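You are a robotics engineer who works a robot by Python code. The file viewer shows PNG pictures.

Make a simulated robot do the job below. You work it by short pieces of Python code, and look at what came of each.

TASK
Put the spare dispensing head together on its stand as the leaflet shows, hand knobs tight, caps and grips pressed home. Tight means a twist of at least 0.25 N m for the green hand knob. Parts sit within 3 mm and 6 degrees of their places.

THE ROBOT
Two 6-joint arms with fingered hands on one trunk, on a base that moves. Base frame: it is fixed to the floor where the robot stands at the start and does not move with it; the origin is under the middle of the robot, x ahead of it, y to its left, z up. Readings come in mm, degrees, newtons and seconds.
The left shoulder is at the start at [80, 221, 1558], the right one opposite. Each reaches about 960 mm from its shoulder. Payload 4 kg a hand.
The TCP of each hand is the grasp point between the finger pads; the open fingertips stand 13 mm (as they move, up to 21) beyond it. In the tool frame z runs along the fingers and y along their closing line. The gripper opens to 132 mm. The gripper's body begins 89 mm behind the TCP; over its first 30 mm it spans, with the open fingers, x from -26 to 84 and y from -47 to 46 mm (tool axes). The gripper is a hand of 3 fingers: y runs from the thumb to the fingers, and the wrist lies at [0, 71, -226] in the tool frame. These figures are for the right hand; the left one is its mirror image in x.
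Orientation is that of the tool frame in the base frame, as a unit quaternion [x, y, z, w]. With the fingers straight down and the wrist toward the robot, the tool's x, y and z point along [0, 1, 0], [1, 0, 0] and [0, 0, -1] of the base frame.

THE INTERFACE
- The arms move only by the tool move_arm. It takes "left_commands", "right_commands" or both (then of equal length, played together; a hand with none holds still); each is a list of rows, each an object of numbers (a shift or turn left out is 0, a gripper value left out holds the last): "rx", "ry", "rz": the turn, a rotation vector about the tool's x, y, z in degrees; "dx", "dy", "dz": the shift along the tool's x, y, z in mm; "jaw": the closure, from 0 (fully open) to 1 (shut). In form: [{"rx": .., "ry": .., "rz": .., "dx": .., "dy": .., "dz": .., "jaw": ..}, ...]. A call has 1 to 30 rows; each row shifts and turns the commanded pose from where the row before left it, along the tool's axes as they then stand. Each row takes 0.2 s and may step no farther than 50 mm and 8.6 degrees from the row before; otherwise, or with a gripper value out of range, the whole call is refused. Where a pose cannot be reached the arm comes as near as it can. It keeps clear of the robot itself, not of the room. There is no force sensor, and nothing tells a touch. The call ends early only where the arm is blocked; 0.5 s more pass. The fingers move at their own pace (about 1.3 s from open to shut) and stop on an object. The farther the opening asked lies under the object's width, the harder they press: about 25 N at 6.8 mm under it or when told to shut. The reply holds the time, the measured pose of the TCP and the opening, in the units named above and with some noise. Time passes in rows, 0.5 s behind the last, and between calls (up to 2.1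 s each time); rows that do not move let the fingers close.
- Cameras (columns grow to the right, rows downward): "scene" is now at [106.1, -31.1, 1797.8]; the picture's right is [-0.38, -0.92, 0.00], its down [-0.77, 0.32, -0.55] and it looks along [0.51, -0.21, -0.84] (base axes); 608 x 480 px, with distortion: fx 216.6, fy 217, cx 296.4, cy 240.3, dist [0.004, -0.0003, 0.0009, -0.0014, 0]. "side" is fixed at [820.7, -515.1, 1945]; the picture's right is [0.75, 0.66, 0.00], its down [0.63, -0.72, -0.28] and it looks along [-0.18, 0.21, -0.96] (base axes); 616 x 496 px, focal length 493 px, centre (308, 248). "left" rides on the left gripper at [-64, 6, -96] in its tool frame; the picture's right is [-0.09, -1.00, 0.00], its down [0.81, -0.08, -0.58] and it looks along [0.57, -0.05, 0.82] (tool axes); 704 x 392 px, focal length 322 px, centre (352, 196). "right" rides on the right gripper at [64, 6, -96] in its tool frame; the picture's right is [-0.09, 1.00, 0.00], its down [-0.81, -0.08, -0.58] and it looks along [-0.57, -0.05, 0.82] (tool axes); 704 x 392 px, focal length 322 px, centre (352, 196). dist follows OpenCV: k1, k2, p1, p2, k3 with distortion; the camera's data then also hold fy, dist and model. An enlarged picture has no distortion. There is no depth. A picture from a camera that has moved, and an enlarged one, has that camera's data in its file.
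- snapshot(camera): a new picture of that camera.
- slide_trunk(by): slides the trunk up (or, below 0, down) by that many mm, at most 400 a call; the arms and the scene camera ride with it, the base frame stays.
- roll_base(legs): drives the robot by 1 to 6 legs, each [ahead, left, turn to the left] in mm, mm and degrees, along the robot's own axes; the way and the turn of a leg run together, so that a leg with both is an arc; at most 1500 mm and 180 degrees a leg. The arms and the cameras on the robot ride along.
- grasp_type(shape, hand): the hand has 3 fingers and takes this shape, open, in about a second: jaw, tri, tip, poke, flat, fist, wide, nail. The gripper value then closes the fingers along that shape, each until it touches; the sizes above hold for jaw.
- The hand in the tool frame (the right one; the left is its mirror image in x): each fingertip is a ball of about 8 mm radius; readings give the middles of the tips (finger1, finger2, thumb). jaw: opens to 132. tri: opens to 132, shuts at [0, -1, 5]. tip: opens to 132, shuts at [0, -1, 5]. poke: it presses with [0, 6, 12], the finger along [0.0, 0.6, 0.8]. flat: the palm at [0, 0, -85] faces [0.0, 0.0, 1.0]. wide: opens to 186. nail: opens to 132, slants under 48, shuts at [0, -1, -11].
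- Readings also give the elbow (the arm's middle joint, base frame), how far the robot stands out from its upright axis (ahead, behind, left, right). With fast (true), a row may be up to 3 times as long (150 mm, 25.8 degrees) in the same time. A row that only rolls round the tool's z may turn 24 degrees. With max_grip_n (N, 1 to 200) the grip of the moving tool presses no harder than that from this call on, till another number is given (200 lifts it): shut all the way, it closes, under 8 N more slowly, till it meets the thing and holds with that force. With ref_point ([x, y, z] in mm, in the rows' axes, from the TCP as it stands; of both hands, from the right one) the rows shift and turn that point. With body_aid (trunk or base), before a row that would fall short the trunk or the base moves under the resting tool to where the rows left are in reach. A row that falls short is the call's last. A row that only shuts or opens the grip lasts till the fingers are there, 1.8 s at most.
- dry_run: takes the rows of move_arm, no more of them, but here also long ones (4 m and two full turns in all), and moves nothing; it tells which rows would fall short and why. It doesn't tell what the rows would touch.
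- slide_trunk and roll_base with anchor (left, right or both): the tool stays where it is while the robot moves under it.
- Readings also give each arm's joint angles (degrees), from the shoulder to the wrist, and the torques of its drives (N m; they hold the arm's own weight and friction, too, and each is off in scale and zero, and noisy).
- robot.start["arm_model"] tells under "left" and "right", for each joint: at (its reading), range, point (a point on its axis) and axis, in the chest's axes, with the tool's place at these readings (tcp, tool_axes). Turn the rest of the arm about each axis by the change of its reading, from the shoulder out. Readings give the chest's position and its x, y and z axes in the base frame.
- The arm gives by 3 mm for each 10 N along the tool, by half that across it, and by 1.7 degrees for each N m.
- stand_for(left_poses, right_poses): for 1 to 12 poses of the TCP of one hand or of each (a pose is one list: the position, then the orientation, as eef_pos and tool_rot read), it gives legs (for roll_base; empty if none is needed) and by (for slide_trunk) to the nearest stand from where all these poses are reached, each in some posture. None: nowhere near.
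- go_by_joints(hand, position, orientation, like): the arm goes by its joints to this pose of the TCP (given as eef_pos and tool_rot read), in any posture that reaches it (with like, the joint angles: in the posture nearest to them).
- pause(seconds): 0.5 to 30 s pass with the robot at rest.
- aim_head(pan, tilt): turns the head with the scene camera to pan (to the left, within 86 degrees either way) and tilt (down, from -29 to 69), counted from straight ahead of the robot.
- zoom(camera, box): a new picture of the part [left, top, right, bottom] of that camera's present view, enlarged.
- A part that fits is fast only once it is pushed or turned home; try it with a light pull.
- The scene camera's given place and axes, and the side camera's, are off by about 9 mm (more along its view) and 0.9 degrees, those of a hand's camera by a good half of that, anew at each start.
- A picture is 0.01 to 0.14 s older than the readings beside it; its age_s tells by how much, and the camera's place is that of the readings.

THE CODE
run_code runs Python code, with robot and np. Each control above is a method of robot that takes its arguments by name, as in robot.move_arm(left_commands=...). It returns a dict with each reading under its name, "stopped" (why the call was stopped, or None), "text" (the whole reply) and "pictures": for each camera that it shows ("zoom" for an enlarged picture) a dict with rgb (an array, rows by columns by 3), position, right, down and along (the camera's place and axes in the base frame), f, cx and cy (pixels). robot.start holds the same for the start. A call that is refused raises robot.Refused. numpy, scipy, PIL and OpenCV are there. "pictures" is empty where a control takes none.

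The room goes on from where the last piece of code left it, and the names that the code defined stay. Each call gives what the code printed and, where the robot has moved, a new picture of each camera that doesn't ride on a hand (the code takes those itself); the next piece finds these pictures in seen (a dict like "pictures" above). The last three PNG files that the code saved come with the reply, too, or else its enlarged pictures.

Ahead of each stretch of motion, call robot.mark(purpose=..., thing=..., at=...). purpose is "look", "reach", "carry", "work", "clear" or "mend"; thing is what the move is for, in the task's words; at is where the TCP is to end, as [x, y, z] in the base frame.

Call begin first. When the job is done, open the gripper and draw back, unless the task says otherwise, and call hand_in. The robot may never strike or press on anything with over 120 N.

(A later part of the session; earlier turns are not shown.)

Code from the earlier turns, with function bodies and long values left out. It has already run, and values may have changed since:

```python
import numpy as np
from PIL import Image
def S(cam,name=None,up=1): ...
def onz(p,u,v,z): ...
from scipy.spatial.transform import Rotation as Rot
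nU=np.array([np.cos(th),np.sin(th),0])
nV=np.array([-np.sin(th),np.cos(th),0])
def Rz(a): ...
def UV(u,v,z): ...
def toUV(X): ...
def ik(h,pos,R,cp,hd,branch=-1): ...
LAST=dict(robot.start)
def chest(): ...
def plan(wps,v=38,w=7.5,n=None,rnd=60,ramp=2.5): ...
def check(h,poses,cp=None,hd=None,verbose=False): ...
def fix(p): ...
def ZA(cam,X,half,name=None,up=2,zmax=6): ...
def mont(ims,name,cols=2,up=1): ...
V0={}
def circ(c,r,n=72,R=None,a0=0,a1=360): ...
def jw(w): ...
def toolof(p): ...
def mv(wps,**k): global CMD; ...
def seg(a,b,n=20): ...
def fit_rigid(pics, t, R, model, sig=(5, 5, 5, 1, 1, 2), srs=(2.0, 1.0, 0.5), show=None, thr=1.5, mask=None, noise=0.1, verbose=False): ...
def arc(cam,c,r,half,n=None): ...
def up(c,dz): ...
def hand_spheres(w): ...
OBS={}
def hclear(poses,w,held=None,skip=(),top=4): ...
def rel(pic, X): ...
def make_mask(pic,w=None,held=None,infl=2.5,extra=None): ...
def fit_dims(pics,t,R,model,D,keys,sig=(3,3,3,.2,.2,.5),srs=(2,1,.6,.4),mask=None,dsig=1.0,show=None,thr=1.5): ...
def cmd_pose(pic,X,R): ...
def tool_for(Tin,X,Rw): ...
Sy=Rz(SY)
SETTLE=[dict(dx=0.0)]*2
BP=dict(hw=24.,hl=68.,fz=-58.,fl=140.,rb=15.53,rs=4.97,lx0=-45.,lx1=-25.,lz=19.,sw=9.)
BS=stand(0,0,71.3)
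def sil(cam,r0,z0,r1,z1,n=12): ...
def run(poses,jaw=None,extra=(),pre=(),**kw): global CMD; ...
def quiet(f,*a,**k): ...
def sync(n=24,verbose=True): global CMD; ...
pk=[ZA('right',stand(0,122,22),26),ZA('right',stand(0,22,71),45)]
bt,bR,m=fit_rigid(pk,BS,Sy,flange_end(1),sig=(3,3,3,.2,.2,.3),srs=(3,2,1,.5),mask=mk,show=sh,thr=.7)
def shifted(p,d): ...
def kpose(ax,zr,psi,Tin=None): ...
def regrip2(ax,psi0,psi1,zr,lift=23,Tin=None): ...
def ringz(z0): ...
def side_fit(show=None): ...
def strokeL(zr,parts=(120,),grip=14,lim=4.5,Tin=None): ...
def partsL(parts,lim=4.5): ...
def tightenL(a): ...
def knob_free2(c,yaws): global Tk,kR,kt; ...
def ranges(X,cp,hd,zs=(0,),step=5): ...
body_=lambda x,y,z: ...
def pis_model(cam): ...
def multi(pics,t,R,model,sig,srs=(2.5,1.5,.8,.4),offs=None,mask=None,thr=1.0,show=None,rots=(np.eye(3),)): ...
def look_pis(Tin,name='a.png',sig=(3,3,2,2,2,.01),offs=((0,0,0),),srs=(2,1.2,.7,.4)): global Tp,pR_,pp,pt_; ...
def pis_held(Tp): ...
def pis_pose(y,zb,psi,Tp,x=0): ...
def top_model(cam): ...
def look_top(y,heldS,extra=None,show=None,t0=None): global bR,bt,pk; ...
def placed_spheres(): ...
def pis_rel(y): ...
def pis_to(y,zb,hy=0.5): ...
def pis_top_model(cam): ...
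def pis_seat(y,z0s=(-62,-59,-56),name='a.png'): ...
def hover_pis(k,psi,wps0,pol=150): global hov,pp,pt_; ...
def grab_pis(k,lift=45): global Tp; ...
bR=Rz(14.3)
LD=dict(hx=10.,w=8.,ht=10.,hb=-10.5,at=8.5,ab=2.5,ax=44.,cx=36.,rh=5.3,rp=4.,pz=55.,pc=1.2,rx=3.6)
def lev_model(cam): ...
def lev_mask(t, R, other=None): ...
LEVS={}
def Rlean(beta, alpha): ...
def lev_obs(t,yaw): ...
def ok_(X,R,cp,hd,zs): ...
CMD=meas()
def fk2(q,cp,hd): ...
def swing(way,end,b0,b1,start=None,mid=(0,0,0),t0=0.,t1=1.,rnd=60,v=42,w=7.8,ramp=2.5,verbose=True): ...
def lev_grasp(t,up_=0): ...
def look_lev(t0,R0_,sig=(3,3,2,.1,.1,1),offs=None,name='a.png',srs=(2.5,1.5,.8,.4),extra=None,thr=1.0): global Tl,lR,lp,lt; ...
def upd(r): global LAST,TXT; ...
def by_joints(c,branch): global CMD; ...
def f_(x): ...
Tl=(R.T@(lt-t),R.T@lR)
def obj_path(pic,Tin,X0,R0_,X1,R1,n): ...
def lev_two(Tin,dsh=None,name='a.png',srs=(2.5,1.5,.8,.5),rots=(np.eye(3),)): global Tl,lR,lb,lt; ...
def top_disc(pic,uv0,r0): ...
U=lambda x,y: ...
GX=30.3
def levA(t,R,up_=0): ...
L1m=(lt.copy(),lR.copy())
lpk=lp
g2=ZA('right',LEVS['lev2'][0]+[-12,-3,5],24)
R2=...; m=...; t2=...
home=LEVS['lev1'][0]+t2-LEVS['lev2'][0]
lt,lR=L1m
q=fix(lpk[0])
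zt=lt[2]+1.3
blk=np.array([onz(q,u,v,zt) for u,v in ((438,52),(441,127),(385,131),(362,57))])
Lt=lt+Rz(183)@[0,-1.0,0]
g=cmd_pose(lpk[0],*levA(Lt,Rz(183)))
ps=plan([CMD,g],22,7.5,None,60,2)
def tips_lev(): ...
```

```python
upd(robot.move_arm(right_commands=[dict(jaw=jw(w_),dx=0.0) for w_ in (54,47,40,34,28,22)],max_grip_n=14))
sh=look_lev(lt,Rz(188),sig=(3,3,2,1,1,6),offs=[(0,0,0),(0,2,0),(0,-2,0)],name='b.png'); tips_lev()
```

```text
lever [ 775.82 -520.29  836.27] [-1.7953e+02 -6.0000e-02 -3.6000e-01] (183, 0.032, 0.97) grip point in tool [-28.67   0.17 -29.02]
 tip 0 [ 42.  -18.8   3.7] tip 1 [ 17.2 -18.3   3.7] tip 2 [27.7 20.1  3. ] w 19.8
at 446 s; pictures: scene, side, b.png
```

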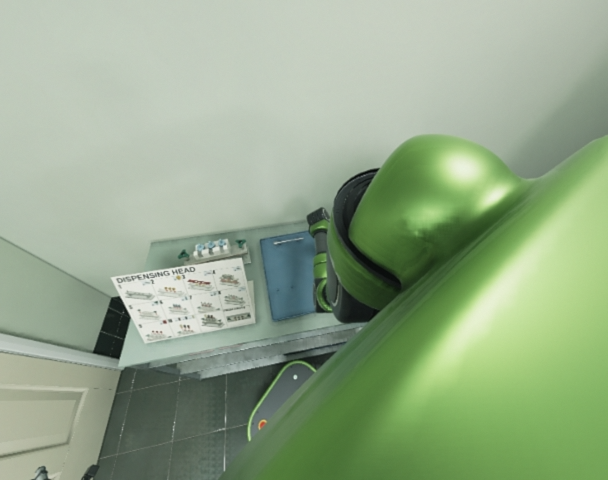

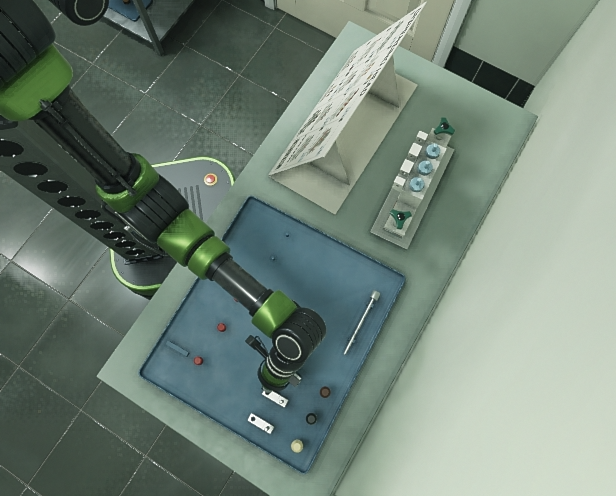

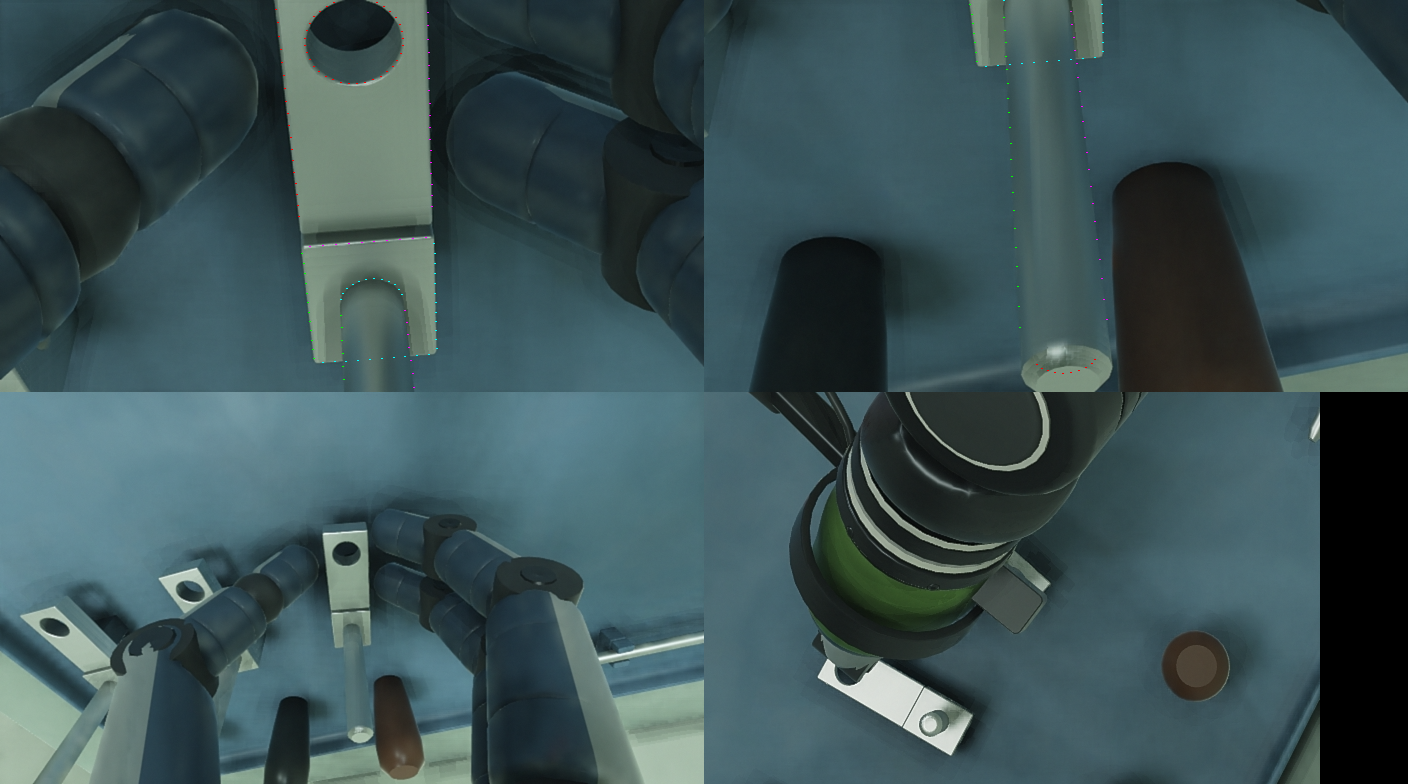

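```python
quiet(sync); g=cmd_pose(lp[0],*levA(lt,Rz(181.5))); print((g[0]-CMD[0]).round(2))
mv([g],n=1,extra=[dict(dx=0.0),dict(jaw=1.0)],max_grip_n=14); quiet(sync)
sh=look_lev(lt,lR,sig=(2,2,2,2,2,3),offs=[(0,0,0)],name=None); tips_lev()
def lev_inhand(name='a.png',sig=(1.5,1.5,1.5,2,2,2),offs=((0,0,0),),extra=None):
    p=S('right');p['cam']='right';t,R=toolof(p); sh=look_lev(t+R@Tl[0],R@Tl[1],sig=sig,offs=offs,name=name,extra=extra); tips_lev(); return sh
robot.mark(purpose='carry',thing='first lever',at=[float(x) for x in body_(-6,44,27)]); del OBS['lev1']
mv([up(CMD,25)],n=3,extra=SETTLE); sh=lev_inhand(offs=[(0,0,0),(0,0,-2),(0,1.5,0),(0,-1.5,0)])
```

```text
[-1.84 -0.18 -0.35]
rows 3 {'D': 614, 'm': 27, 'b': 227, 'w': 142, 'dq': 0, 'q6': -88}
t 447.5 tcp [ 745.5 -518.8  846.7] uv [ 644.3 -640.1  846.7] psi 81.63 zaxis [-6.000e-04  4.600e-02 -9.989e-01] w 14.0 tips [[12.6, 14.2, 3.7], [-11.1, 14.3, 5.4], [0.2, -13.6, 3.0]] 
 q [50.5, 12.0, 0.0, 75.7, 142.6, 87.8, 91.3] tq [0.11, 16.88, -0.11, 9.5, -0.43, 0.04, 0.06] chest z 1485.2
 off [-0. -0.  0.] [-0.09  0.41  0.24]
lever [ 776.09 -518.17  836.7 ] [-178.22    0.41   -0.26] (185, 0.059, 0.95) grip point in tool [-31.09   1.68 -29.15]
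 tip 0 [ 43.5 -14.4   5.6] tip 1 [ 19.8 -14.5   4.1] tip 2 [31.2 13.5  4.9] w 14.0
rows 5 {'D': 611, 'm': 24, 'b': 228, 'w': 142, 'dq': 3, 'q6': -91}
t 448.7 tcp [ 743.6 -518.8  870.9] uv [ 642.4 -639.8  870.9] psi 81.63 zaxis [-6.000e-04  4.600e-02 -9.989e-01] w 14.0 tips [[12.6, 14.2, 3.7], [-11.1, 14.3, 5.4], [0.2, -13.6, 3.0]] 
 q [50.4, 11.3, 0.0, 81.0, 142.6, 91.5, 88.5] tq [0.39, 17.74, -0.13, 9.75, -0.46, 0.16, -0.03] chest z 1485.7
 off [-1.8  0.2 -0.9] [-0.12  0.37  0.16]
lever [ 775.51 -517.47  860.03] [-178.12    0.45   -2.38] (178, 0.052, 0.96) grip point in tool [-32.11   1.77 -28.13]
 tip 0 [ 43.3 -14.4   5. ] tip 1 [ 19.5 -14.4   4.3] tip 2 [31.  13.5  4.8] w 14.0
at 449 s; pictures: scene, side, a.png
```

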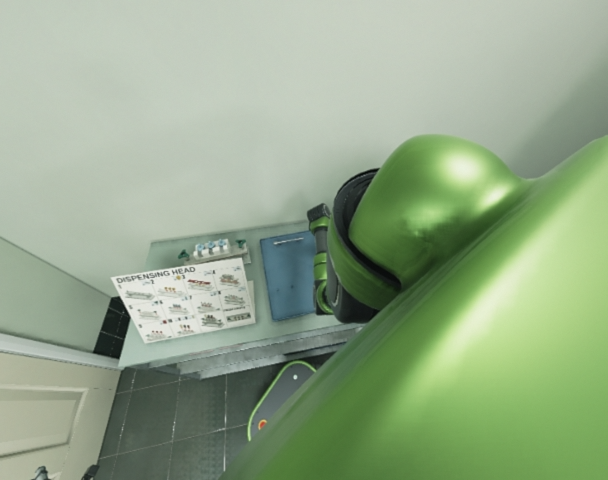

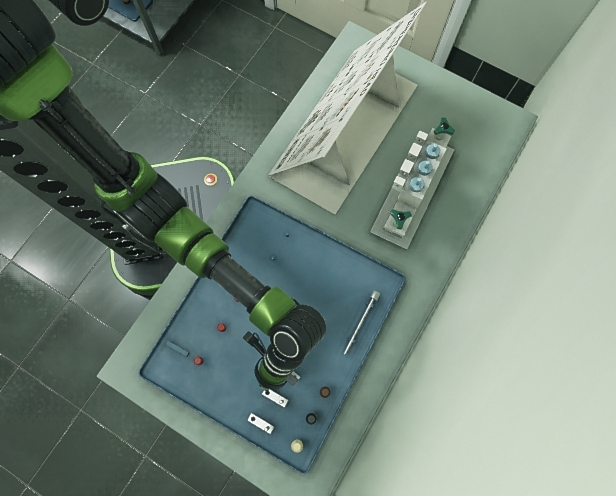

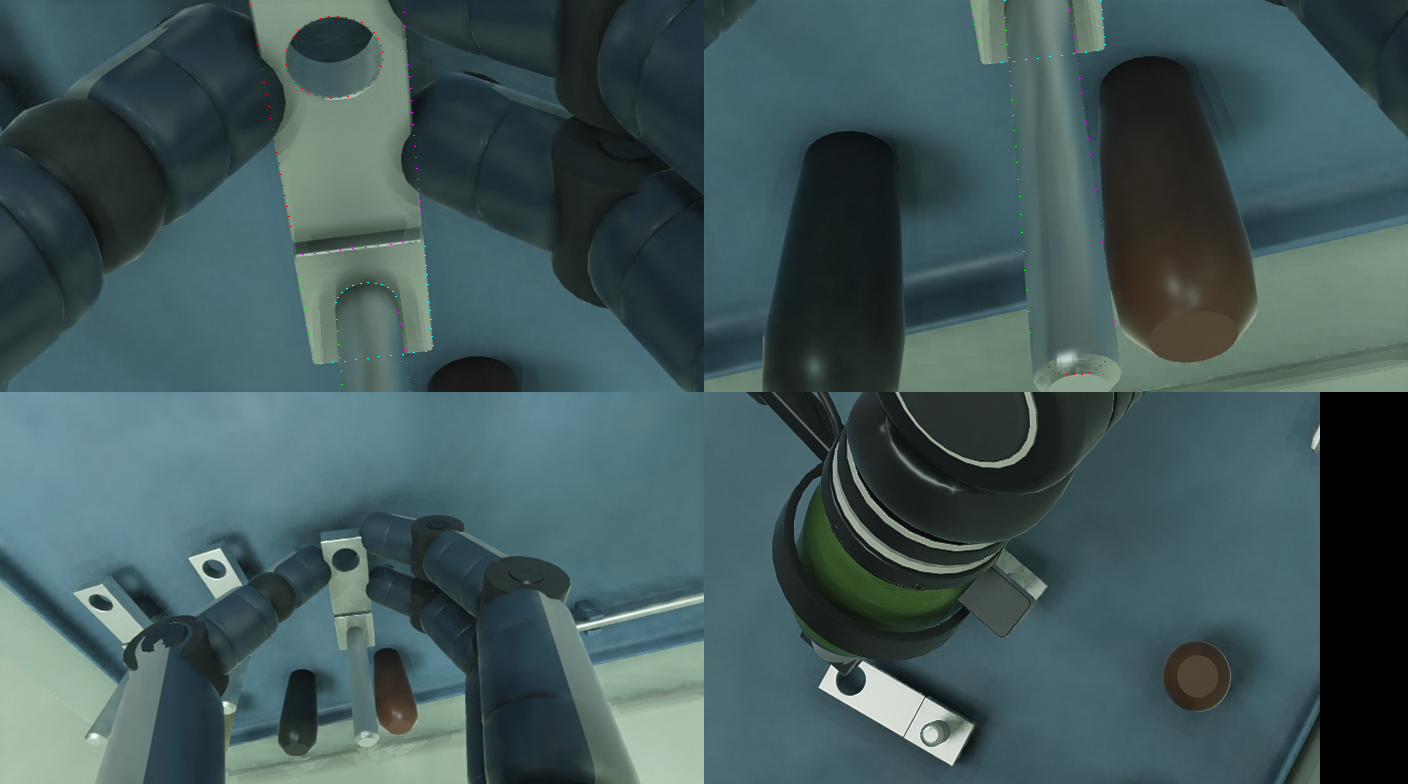

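```python
upd(robot.pause(seconds=1.0)); sh=lev_inhand(name=None)
upd(robot.pause(seconds=1.0)); sh=lev_inhand(name=None)
```

```text
lever [ 775.6  -517.45  860.13] [-178.12    0.46   -2.46] (178, 0.047, 0.97) grip point in tool [-32.09   1.78 -28.19]
 tip 0 [ 43.2 -14.4   4.9] tip 1 [ 19.5 -14.4   4.3] tip 2 [31.  13.5  4.7] w 14.0
lever [ 775.54 -517.47  859.98] [-178.11    0.48   -2.43] (178, 0.049, 0.97) grip point in tool [-32.11   1.78 -28.14]
 tip 0 [ 43.3 -14.4   5. ] tip 1 [ 19.5 -14.4   4.3] tip 2 [31.  13.5  4.7] w 14.0
at 451 s; pictures: scene, side, 3121_zoom.png, 3125_zoom.png, 3127_zoom.png
```

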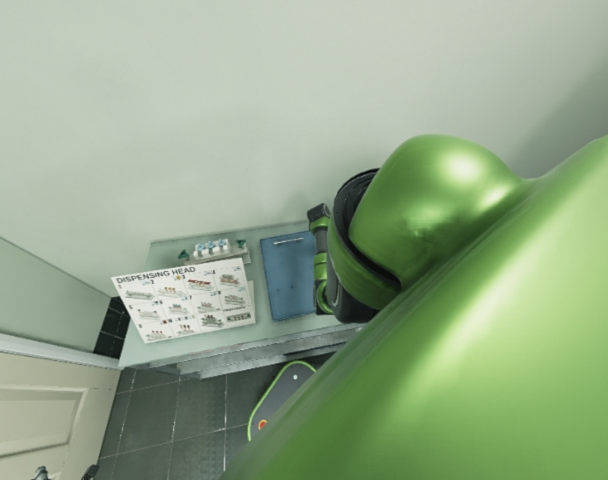

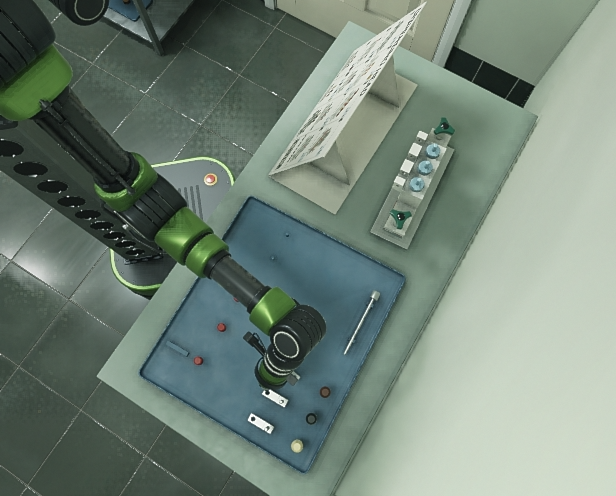

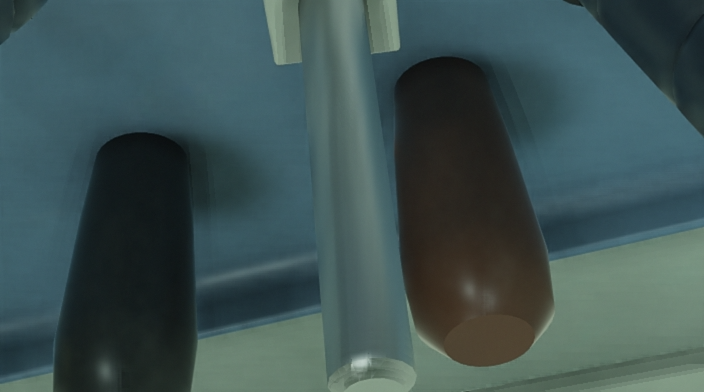

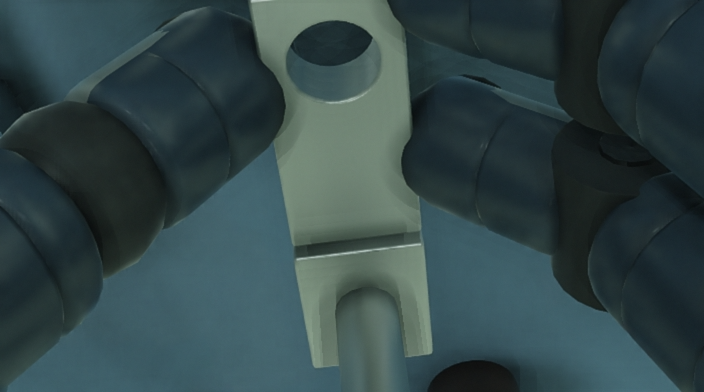

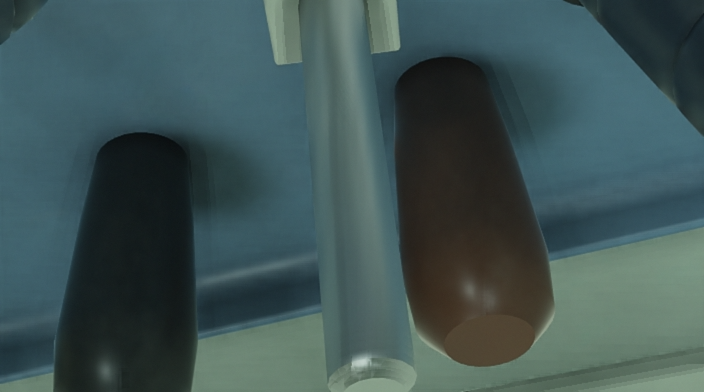

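```python
def lev_held(Tl): return np.array([[*(Tl[0]+Tl[1]@np.array(X,float)),r] for X,r in (((0,0,-3),13),((0,0,20),5),((0,0,35),5),((0,0,52),5),((20,0,5),9),((38,0,5),10))])
BOFF=np.array([2.5,-0.3,0])
def lev_place(y,dz,Tl,R=None): return tool_for(Tl,body_(-36,y,11.1+dz)+Sy@BOFF,Rz(14.3) if R is None else R)
quiet(sync,40); hov=lev_place(44,62,Tl); cp,hd=chest()
poses,qs=swing([UV(640,-630,935),UV(650,-420,1040),UV(680,-200,1050)],hov,1,-1,t0=.08,t1=.95); i=np.where(qs[:,4]>7)[0][-1]; midp=poses[i]; print(toUV(midp[0]).round(),qs[i].round())
poses,qs=swing([toUV(CMD[0])[0]*nU+toUV(CMD[0])[1]*nV+[0,0,945]],midp,1,1,t0=.15); print(hclear(poses,14,held=lev_held(Tl)))
q0=qs[-1]; q1=ik('right',*hov,cp,hd,-1)['q']; pj=[fk2(q0+(q1-q0)*t,cp,hd) for t in np.linspace(0,1,16)]
print([toUV(p).round().tolist() for p,R in pj[::2]],hclear(pj,14,held=lev_held(Tl)),check('right',pj))
```

```text
rows 32 margin 21 board,wall [55. 85.] max dq [ 4.  7. 11.  5.  8.  2.] J6 near 0 [ 0.9 -6.6] qmax 117.0
[ 654. -396. 1039.] [ 26. -21. 116.  90.   9. 106.]
rows 18 margin 21 board,wall [112. 148.] max dq [3. 4. 9. 4. 7. 1.] J6 near 0 [8.6 9.7] qmax 116.0
[('tray', 26.5), ('lev2', 31.0), ('brown', 45.4), ('black', 63.0)]
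[[654.0, -396.0, 1039.0], [685.0, -321.0, 1032.0], [703.0, -250.0, 1021.0], [711.0, -187.0, 1009.0], [710.0, -137.0, 998.0], [704.0, -103.0, 992.0], [696.0, -83.0, 996.0], [687.0, -77.0, 1014.0]] [('pM', -9.9), ('pL', -5.3), ('pR', -4.2), ('body', 2.0)] {'D': 663, 'm': 31, 'b': 28, 'w': 83, 'dq': 181, 'q6': -81}
at 451 s; pictures: scene, side
```

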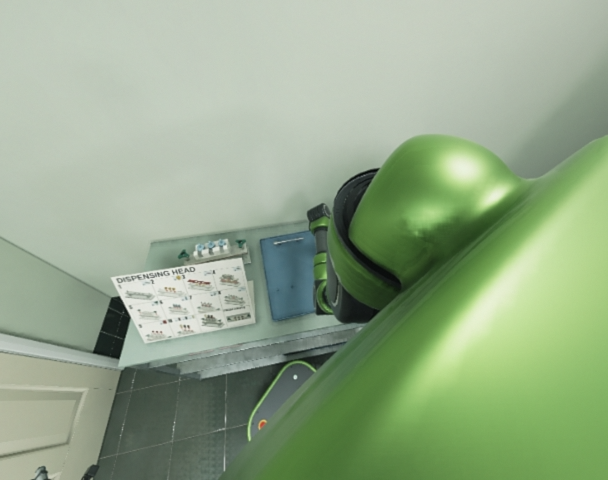

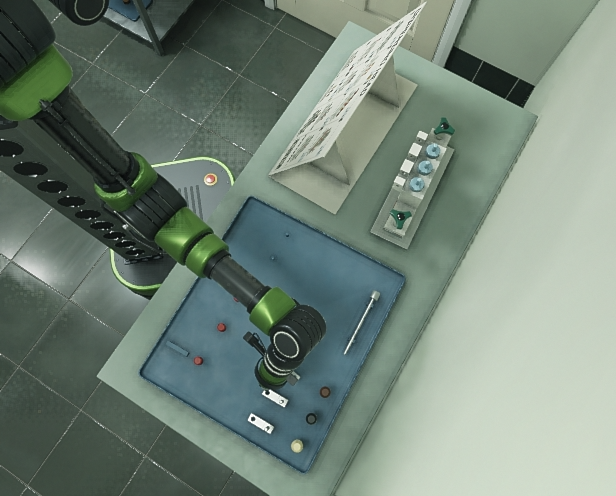

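```python
run(poses,max_grip_n=14)
qm=qs[-1]+[-2,3,-2,-8,-20,3]; m2=fk2(qm,cp,hd); print(toUV(m2[0]).round(),hclear([fk2(qs[-1]+(qm-qs[-1])*t,cp,hd) for t in np.linspace(0,1,6)],14,held=lev_held(Tl),top=2))
if 'short' not in TXT:
    by_joints(m2,-1); sh=lev_inhand(name='a.png',offs=[(0,0,0),(0,0,-2),(0,1.5,0),(0,-1.5,0)])
    hov=lev_place(44,34,Tl)
    poses,qs=swing([UV(680,-200,1045),UV(686,-82,1035)],hov,-1,-1,t1=.8,rnd=45); print(hclear(poses,14,held=lev_held(Tl)))
```

```text
rows 18 {'D': 588, 'm': 24, 'b': 112, 'w': 148, 'dq': 9, 'q6': -91}
t 454.7 tcp [ 712.1 -276.9 1040.3] uv [ 653.3 -396.1 1040.3] psi 167.24 zaxis [ 0.7199  0.4061 -0.5629] w 13.8 tips [[12.6, 14.2, 3.7], [-11.1, 14.3, 5.4], [0.2, -13.6, 3.0]] 
 q [26.4, -21.8, 0.0, 116.0, 90.3, 8.4, 105.1] tq [-0.22, 4.7, -0.08, 11.7, -0.12, 0.03, 0.05] chest z 1485.5
 off [-0.4  0.1  1.5] [-0.23  0.02  0.07]
[ 638. -313. 1035.] [('knobR', 94.8), ('body', 96.6)]
time: 456.0
t 456.0 tcp [ 683.2 -197.7 1035.2] uv [ 638.6 -313.1 1035.2] psi -163.95 zaxis [ 0.5588  0.5849 -0.5879] w 13.7 tips [[12.6, 14.2, 3.7], [-11.1, 14.3, 5.4], [0.2, -13.6, 3.0]] 
 q [24.3, -18.7, 0.0, 113.9, 80.9, -11.3, 109.9] tq [0.76, 6.16, -0.06, 12.31, 0.06, 0.2, 0.06] chest z 1485.5
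sync n 40 rms 1.0 drift [ 0.03 -0.06  0.05] [-0.   -0.   -0.06] meas-cmd [ 0.14  0.29  0.51  0.07  0.01 -0.31]
lever [ 671.02 -164.92 1032.76] [-63.57  55.29  14.42] (161, 0.065, 0.86) grip point in tool [-33.77   1.67 -25.83]
 tip 0 [ 45.3 -14.8   7.9] tip 1 [ 21.6 -14.6   6.9] tip 2 [33.4 13.2  7.6] w 13.7
rows 15 margin 34 board,wall [44. 84.] max dq [ 3.  7. 14.  5.  7.  1.] J6 near 0 [-12.8 -16.5] qmax 113.0
[('pL', 4.1), ('body', 7.1), ('pM', 21.6), ('pR', 37.6)]
at 456 s; pictures: scene, side, a.png
```

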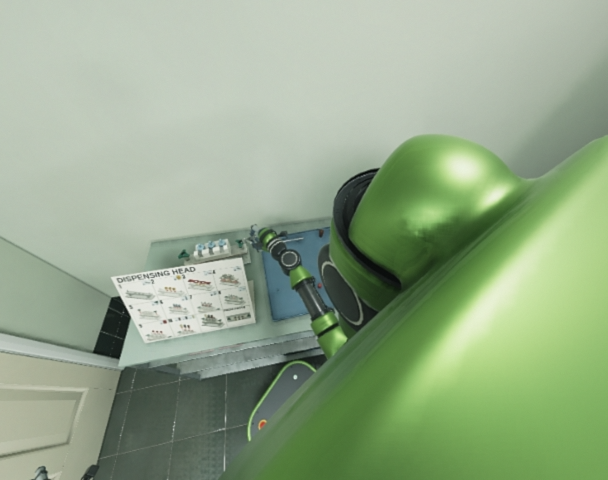

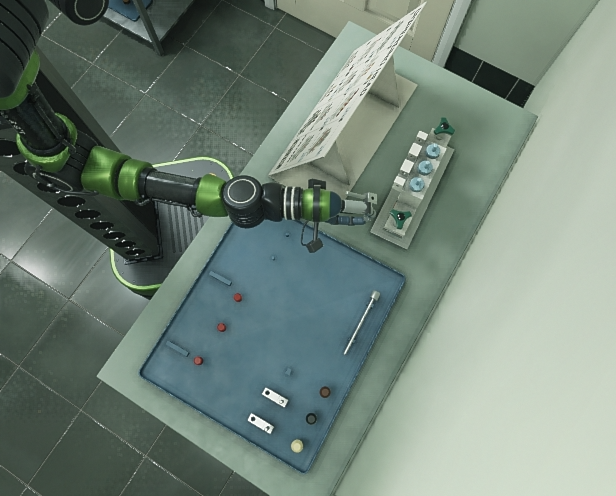

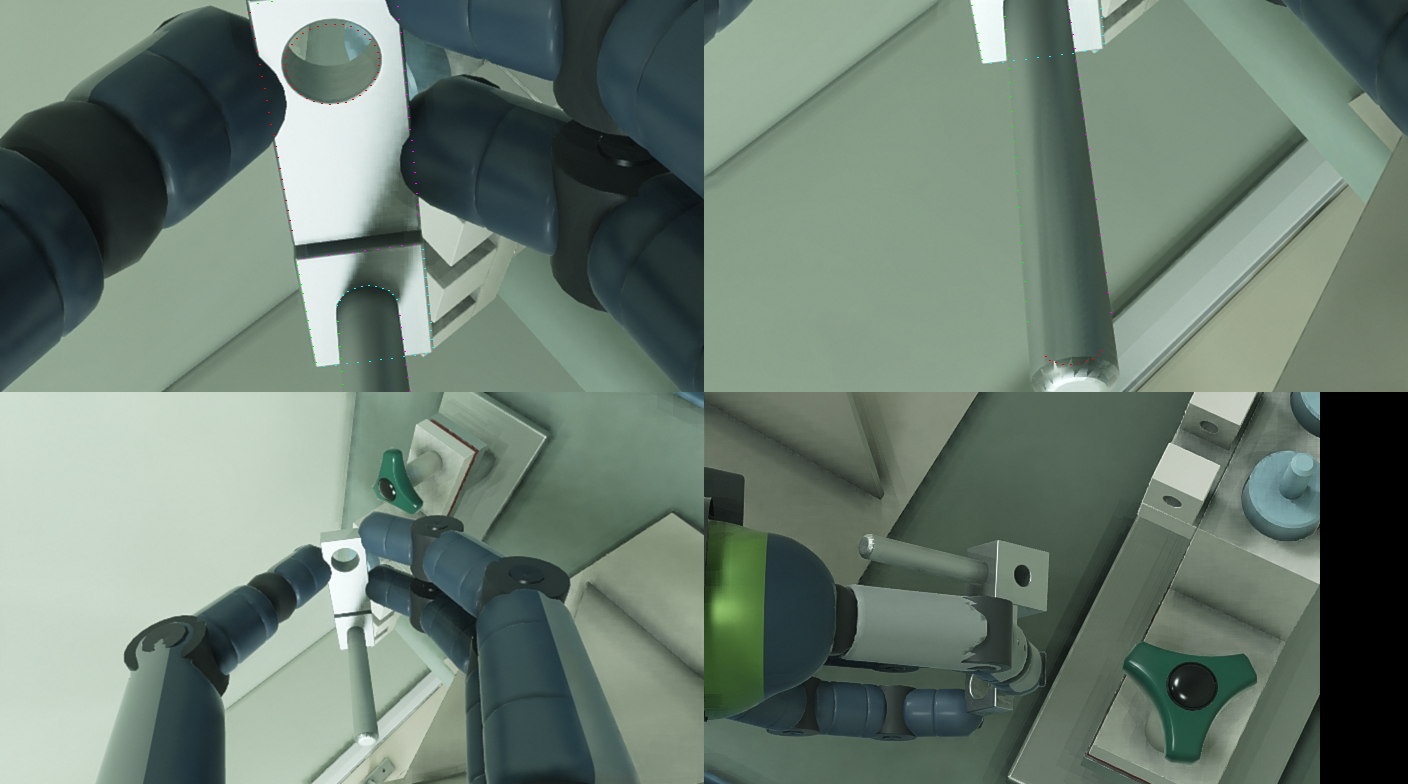

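```python
CAMT=(lambda p:(lambda tR:tR[1].T@(fix(p)['position']-tR[0]))(toolof(p)))(lp[0]); TIPZ=4.67; TIPS=np.array(LAST['right_fingertips'])
def fixdepth(T):
    X=T[0]+T[1]@[20,0,8]; d=X-CAMT; d/=np.linalg.norm(d); z=((TIPS-T[0])@T[1])[:,2].mean()
    return (T[0]+d*(z-TIPZ)/(d@T[1][:,2]),T[1])
Tl=fixdepth(Tl); tips_lev(); hov=lev_place(44,34,Tl)
poses,qs=swing([UV(680,-200,1045),UV(686,-82,1035)],hov,-1,-1,t1=.8,rnd=45); print(hclear(poses,14,held=lev_held(Tl)))
run(poses,extra=SETTLE); quiet(sync)
sh=lev_inhand(name=None); Tl=fixdepth(Tl); tips_lev()
mont([sh[0],S('right'),ZA('right',body_(-20,44,28),35),ZA('side',body_(-20,44,28),40)['rgb'][50:442]],'a.png',2,1)
```

```text
tip 0 [ 43.2 -14.7   5.2] tip 1 [ 19.4 -14.5   4.1] tip 2 [31.3 13.3  4.8] w 13.7
rows 15 margin 34 board,wall [44. 87.] max dq [ 3.  7. 13.  5.  7.  1.] J6 near 0 [-12.8 -16.4] qmax 113.0
[('pL', 4.1), ('body', 7.1), ('pM', 19.0), ('pR', 39.1)]
rows 17 {'D': 671, 'm': 34, 'b': 44, 'w': 87, 'dq': 13, 'q6': -77}
t 459.4 tcp [ 683.8   42.9 1000.2] uv [ 680.9  -76.3 1000.2] psi -86.28 zaxis [-0.0159 -0.0522 -0.9985] w 13.1 tips [[12.6, 14.4, 5.7], [-11.6, 12.6, 5.0], [0.2, -13.6, 3.0]] 
 q [4.3, 40.1, 0.0, 57.5, 31.8, -77.7, 123.0] tq [0.61, 29.01, -0.15, 10.2, 0.3, 0.38, -0.03] chest z 1485.1
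 off [-1.4  1.9 -0.5] [0.16 0.12 0.34]
lever [653.9   36.44 989.39] [ 1.339e+01  1.000e-02 -1.730e+00] (175, 0.103, 0.77) grip point in tool [-33.4    0.85 -26.67]
 tip 0 [ 44.2 -14.9   3.8] tip 1 [ 20.  -13.2   5.7] tip 2 [31.8 13.1  5.8] w 13.1
 tip 0 [ 43.4 -14.9   2.8] tip 1 [ 19.2 -13.2   4.7] tip 2 [31.  13.1  4.8] w 13.1
at 459 s; pictures: scene, side, a.png
```

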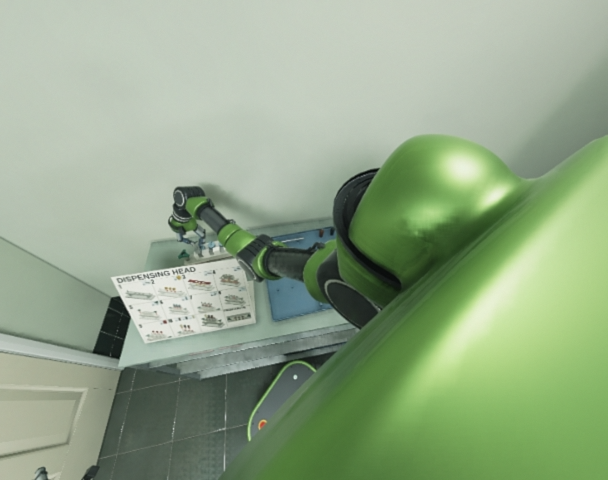

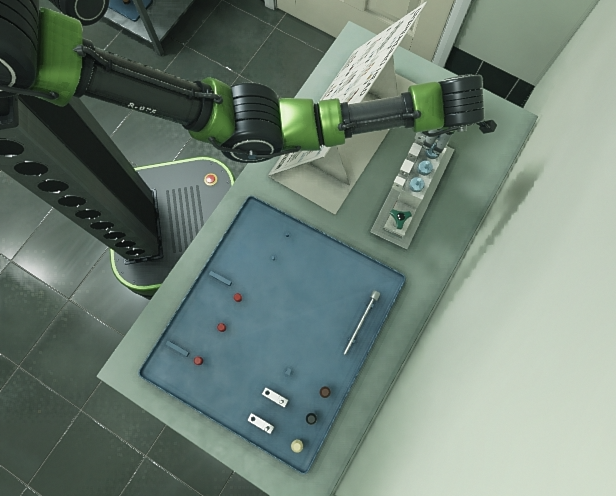

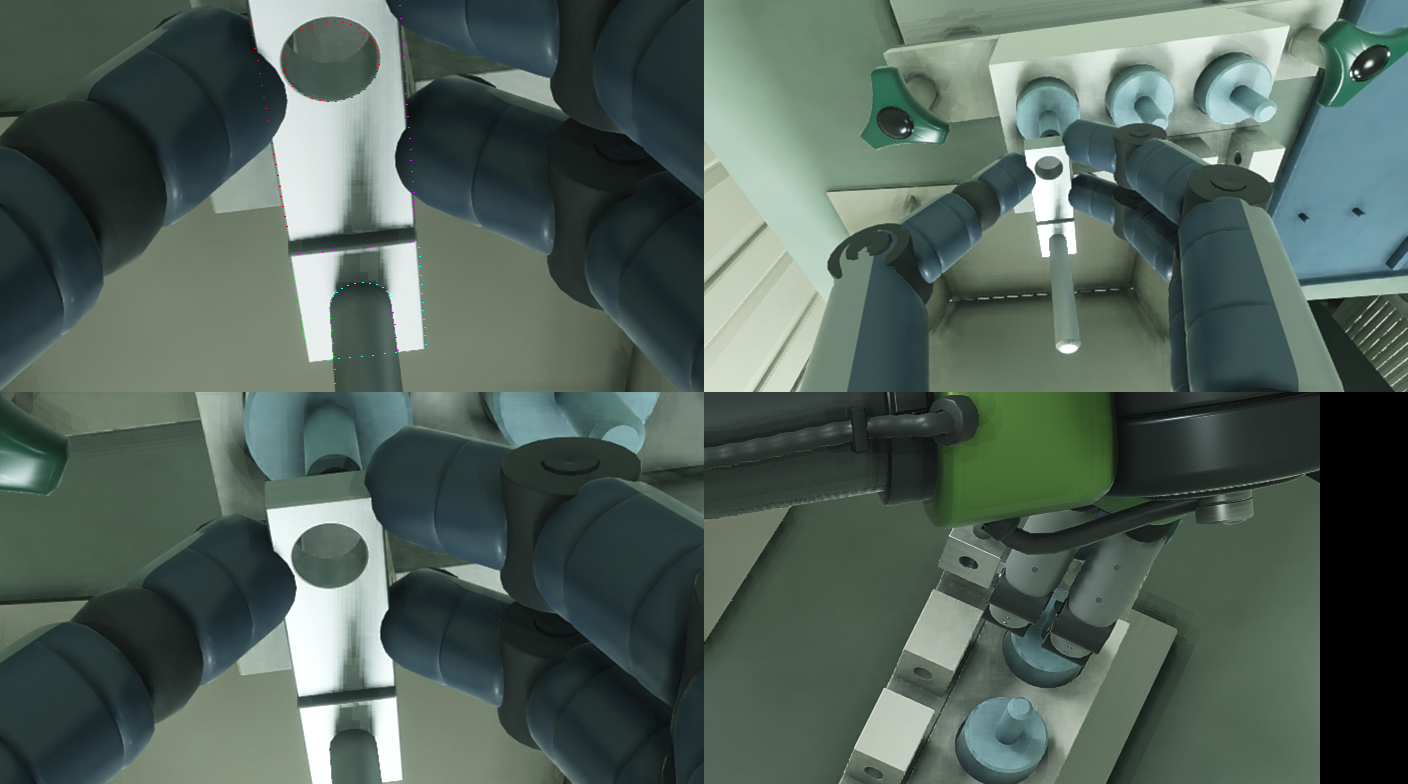

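```python
def lev_model2(cam):
    g=LD; hx,w,ht,at,ab,ax=[g[k] for k in('hx','w','ht','at','ab','ax')]
    C=[circ((g['cx'],0,at),g['rh'],48),seg((ax,-w+1,at),(ax,w-1,at),14),seg((ax,-w+1,ab),(ax,w-1,ab),14),seg((hx,-w+1,ht),(hx,w-1,ht),14),seg((-hx,-w+.7,ht),(-hx,w-.7,ht),16)]
    for s in(1,-1): C+=[seg((hx+4,s*w,at),(ax-1,s*w,at),30),seg((-hx+1,s*w,ht),(hx-1,s*w,ht),16)]
    C+=sil(cam,g['rp'],ht+2,g['rp'],g['pz']-3,24)+[arc(cam,(0,0,ht),g['rp'],75,14),arc(cam,(0,0,g['pz']-g['pc']),g['rp'],70,14)]
    return C
def tipmask(pic,infl=1.0):
    t,R=toolof(pic); tp=np.array(LAST['right_fingertips']); S_=[[*x,8.3] for x in tp]+[[*(x+[0,np.sign(x[1])*7,-7]),9] for x in tp]+[s for s in hand_spheres(LAST['right_width'])[:-5] if s[2]<-8]
    S_=np.array(S_); C=t+S_[:,:3]@R.T; r=S_[:,3]+infl
    def m(q,X):
        d=X-q['position']; L=np.linalg.norm(d,axis=1); d=d/L[:,None]; c=C-q['position']; s=d@c.T; dist2=(c**2).sum(1)[None]-s**2
        return ~((dist2<r**2)&(s<L[:,None]+6)).any(1)
    return m
def lev_fit(sig=(1,1,1,1.5,1.5,1.5)):
    global lp,lt,lR,Tl
    p=S('right');p['cam']='right';t,R=toolof(p); lt=t+R@Tl[0]; lR=R@Tl[1]
    lp=[ZA('right',lt+lR@np.array(X,float),h) for X,h in(((32,0,7),15),((2,0,12),15),((0,0,47),15))]; sh=[]
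    for srs in((1.5,.8),(.6,.35)):
        sh=[]; lt,lR,m=fit_rigid(lp,lt,lR,lev_model2,sig=sig,srs=srs,mask=lev_mask(lt,lR,tipmask(p)),show=sh,thr=1.)
    Tl=(R.T@(lt-t),R.T@lR); print('lever',m,Rot.from_matrix(lR).as_euler('ZXY',degrees=True).round(2),'in tool',Tl[0].round(2),end=''); tips_lev(); return sh
def head_model(cam):
    g_=BP;hw,hl,x0,x1,lz,sw=[g_[k] for k in('hw','hl','lx0','lx1','lz','sw')]
    C=[seg((hw,-hl+2,0),(hw,hl-2,0),80),seg((hw,-136,-58),(hw,-72,-58),30),seg((hw,72,-58),(hw,136,-58),30)]
    for s in(1,-1): C+=[seg((-20,s*hl,0),(hw-2,s*hl,0),24)]
    for a,b in[(-hl,-44-sw),(-44+sw,-sw),(sw,44-sw),(44+sw,hl)]:
        C+=[seg((x0,a+1.5,lz),(x0,b-1.5,lz),12),seg((x1,a+1.5,lz),(x1,b-1.5,lz),12),seg((x0+1.5,a,lz),(x1-1.5,a,lz),12),seg((x0+1.5,b,lz),(x1-1.5,b,lz),12)]
    for y in(44,0,-44): C+=[arc(cam,(0,y,0),g_['rb'],45,16)]
    return C
LEVD=[]
def head_spheres():
    E=[[*(bt+bR@[0,y,z]),r] for y in(44,0,-44) for z,r in((24,6),(32,6))]+[[*(bt+bR@[0,y,56-71]),27] for y in(122,-122)]+[[*(bt+bR@[0,y,-40]),12] for y in(122,-122)]
    E+=[[*(bt+bR@[x,y,z]),r] for y in LEVD for x,z,r in((-36,30,6),(-36,42,6),(-36,54,6),(-36,64,6),(-36,17,11),(-20,16,10),(-5,16,10))]
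    return E
def head_fit(y,heldS,t0=None):
    global pk,bt,bR
    bt=BS+Sy@[4,0,.5] if t0 is None else t0; bR=Rz(14.3)
    pk=[ZA('right',body_(8,40,0),32),ZA('right',body_(8,-40,0),32),ZA('right',body_(-36,y,22),32),ZA('right',body_(-36,-50 if y>-20 else 50,22),28)]; sh=[]
    tm=tipmask(pk[0]); m2=make_mask(pk[0],held=heldS,infl=1,extra=head_spheres()); mk=lambda q,X:tm(q,X)&m2(q,X)
    bt,bR,m=multi(pk,bt,bR,head_model,(3,3,3,.5,.5,.5),srs=(3,2,1,.5),mask=mk,show=sh,thr=.7,offs=[(0,0,0),(-3,0,0),(0,2,0),(0,-2,0)])
    print('head',(Sy.T@(bt-BS)).round(2),Rot.from_matrix(bR).as_euler('ZXY',degrees=True).round(2),m); return sh
def lev_rel(y,t0=None):
    sh=lev_fit(); hs=np.array([[*(Tl[0]+Tl[1]@np.array(X,float)),r] for X,r in (((0,0,2),12),((0,0,20),5),((0,0,30),5),((0,0,40),5),((0,0,52),5),((15,0,5),9),((27,0,5),9),((39,0,5),10))])
    sh2=head_fit(y,hs,t0); d=bR.T@(lt-bt)-[-36,y,11.1]; e=bR.T@(lt+lR@[36,0,1.3]-bt)-[0,y,12.4]; hb=bR.T@(lt+lR@[0,0,-10.7]-bt)-[-36,y,.4]
    print('hub',d.round(2),'hub bottom',hb.round(2),'hole',e.round(2),'rot',Rot.from_matrix(bR.T@lR).as_euler('ZXY',degrees=True).round(2))
    mont(sh+sh2[:3],'a.png',2,.95); return d,hb,e
d=lev_rel(44)
```

```text
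lever (174, 0.082, 0.84) [13.22 -0.02 -0.8 ] in tool [-31.84  -0.9   11.54] tip 0 [ 44.7 -14.8   4.8] tip 1 [ 20.6 -13.1   6.3] tip 2 [32.3 13.3  6.7] w 13.1
head [4.17 0.5  0.14] [14.35 -0.25  0.3 ] (240, 0.04, 0.92)
hub [-2.89  2.29 30.72] hub bottom [-2.68  2.33 30.73] hole [-2.93  1.57 31.41] rot [-1.13  0.24 -1.1 ]
at 459 s; pictures: a.png
```

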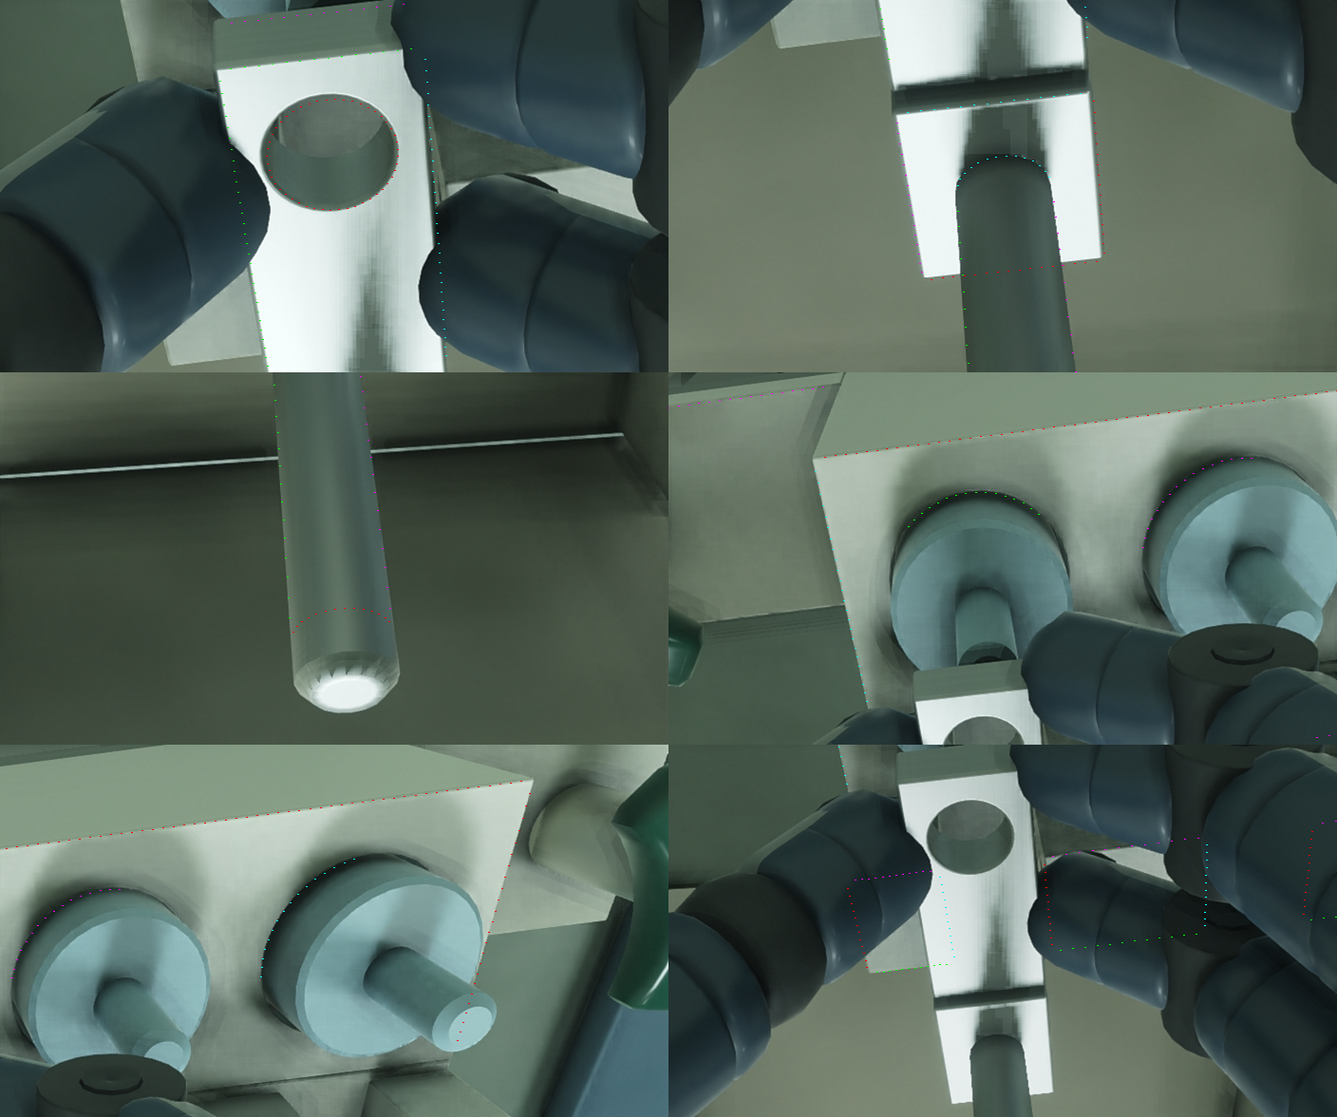

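```python
def lev_model3(cam):
    g=LD; return lev_model2(cam)+[circ((0,0,g['pz']),g['rp']-g['pc'],24)]
LDs=dict(LD); sh=[]
for pz0 in (58.,):
    LD.update(pz=pz0,pc=1.4); t0=L1m[0]; R0_=Rz(203.4)
    t,R,m=fit_dims(lpk,t0,R0_,lev_model3,LD,['pz','pc','rh','ht','w','hx'],sig=(2,2,2,.05,.05,.5),srs=(2,1.2,.8,.4),dsig=2,mask=lev_mask(t0,R0_),show=sh,thr=.8); print(t,m,Rot.from_matrix(R).as_euler('ZXY',degrees=True).round(2))
LDa=dict(LD); t0=np.array([775.23,-512.86,837.26]); LD.update(LDs); LD.update(pz=58,pc=1.4)
def lm4(cam): return lev_model(cam)[:-1]+[arc(cam,(0,0,LD['pz']-LD['pc']),LD['rp'],70,14),circ((0,0,LD['pz']),LD['rp']-LD['pc'],24)]
t,R,m=fit_dims([V0['lev']],t0,Rz(192.4),lm4,LD,['pz'],sig=(.2,.2,.2,.05,.05,.2),srs=(2,1.2,.8,.4),dsig=3,mask=lev_mask(t0,Rz(192.4)),show=sh,thr=.8); print(m)
mont(sh[:2]+[np.asarray(Image.fromarray(sh[2]).crop((400,60,620,260)).resize((440,392)))],'a.png',2,1)
```

```text
{'pz': 58.48, 'pc': 1.15, 'rh': 5.39, 'ht': 10.49, 'w': 7.89, 'hx': 9.88}
[ 778.35926138 -518.53138017  836.83556226] (267, 0.023, 0.93) [-1.5652e+02  2.0000e-02 -0.0000e+00]
{'pz': 59.02}
(260, 0.05, 0.89)
at 459 s; pictures: a.png
```

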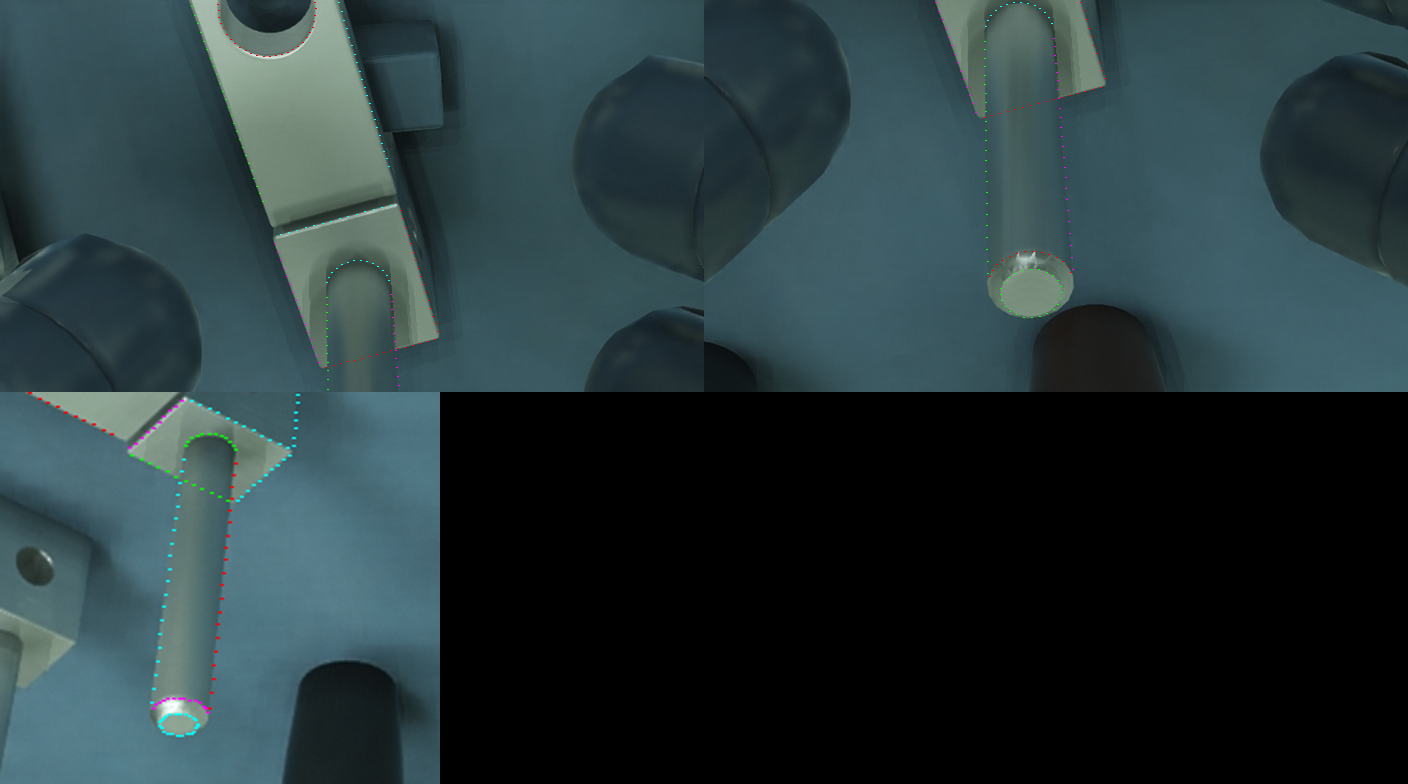

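```python
LD.update(LDs); LD.update(pz=58.6,pc=1.15,rh=5.45,ht=10.5,w=7.88,hx=9.88)
_lm2=lev_model2
def lev_model2(cam): return _lm2(cam)+[circ((0,0,LD['pz']),LD['rp']-LD['pc'],24)]
_lm=lev_model
def lev_model(cam): return _lm(cam)[:-1]+[arc(cam,(0,0,LD['pz']-LD['pc']),LD['rp'],70,14),circ((0,0,LD['pz']),LD['rp']-LD['pc'],24)]
Tl=fixdepth(Tl); d=lev_rel(44,bt); d=lev_rel(44,bt)
```

```text
lever (233, 0.095, 0.8) [13.55 -0.07 -1.04] in tool [-31.07  -0.81  10.79] tip 0 [ 43.9 -15.    3.8] tip 1 [ 19.7 -13.1   5.5] tip 2 [31.6 13.1  5.8] w 13.1
head [4.17 0.5  0.14] [14.35 -0.25  0.3 ] (240, 0.041, 0.92)
hub [-2.11  2.21 31.46] hub bottom [-1.86  2.24 31.47] hole [-2.15  1.7  32.3 ] rot [-0.8   0.18 -1.34]
lever (234, 0.093, 0.82) [13.51 -0.05 -1.17] in tool [-31.03  -0.83  10.85] tip 0 [ 43.9 -14.9   3.8] tip 1 [ 19.7 -13.1   5.5] tip 2 [31.5 13.1  5.8] w 13.1
head [4.17 0.5  0.14] [14.35 -0.25  0.3 ] (240, 0.041, 0.92)
hub [-2.07  2.23 31.41] hub bottom [-1.8   2.27 31.41] hole [-2.12  1.69 32.33] rot [-0.84  0.21 -1.46]
at 459 s; pictures: a.png
```

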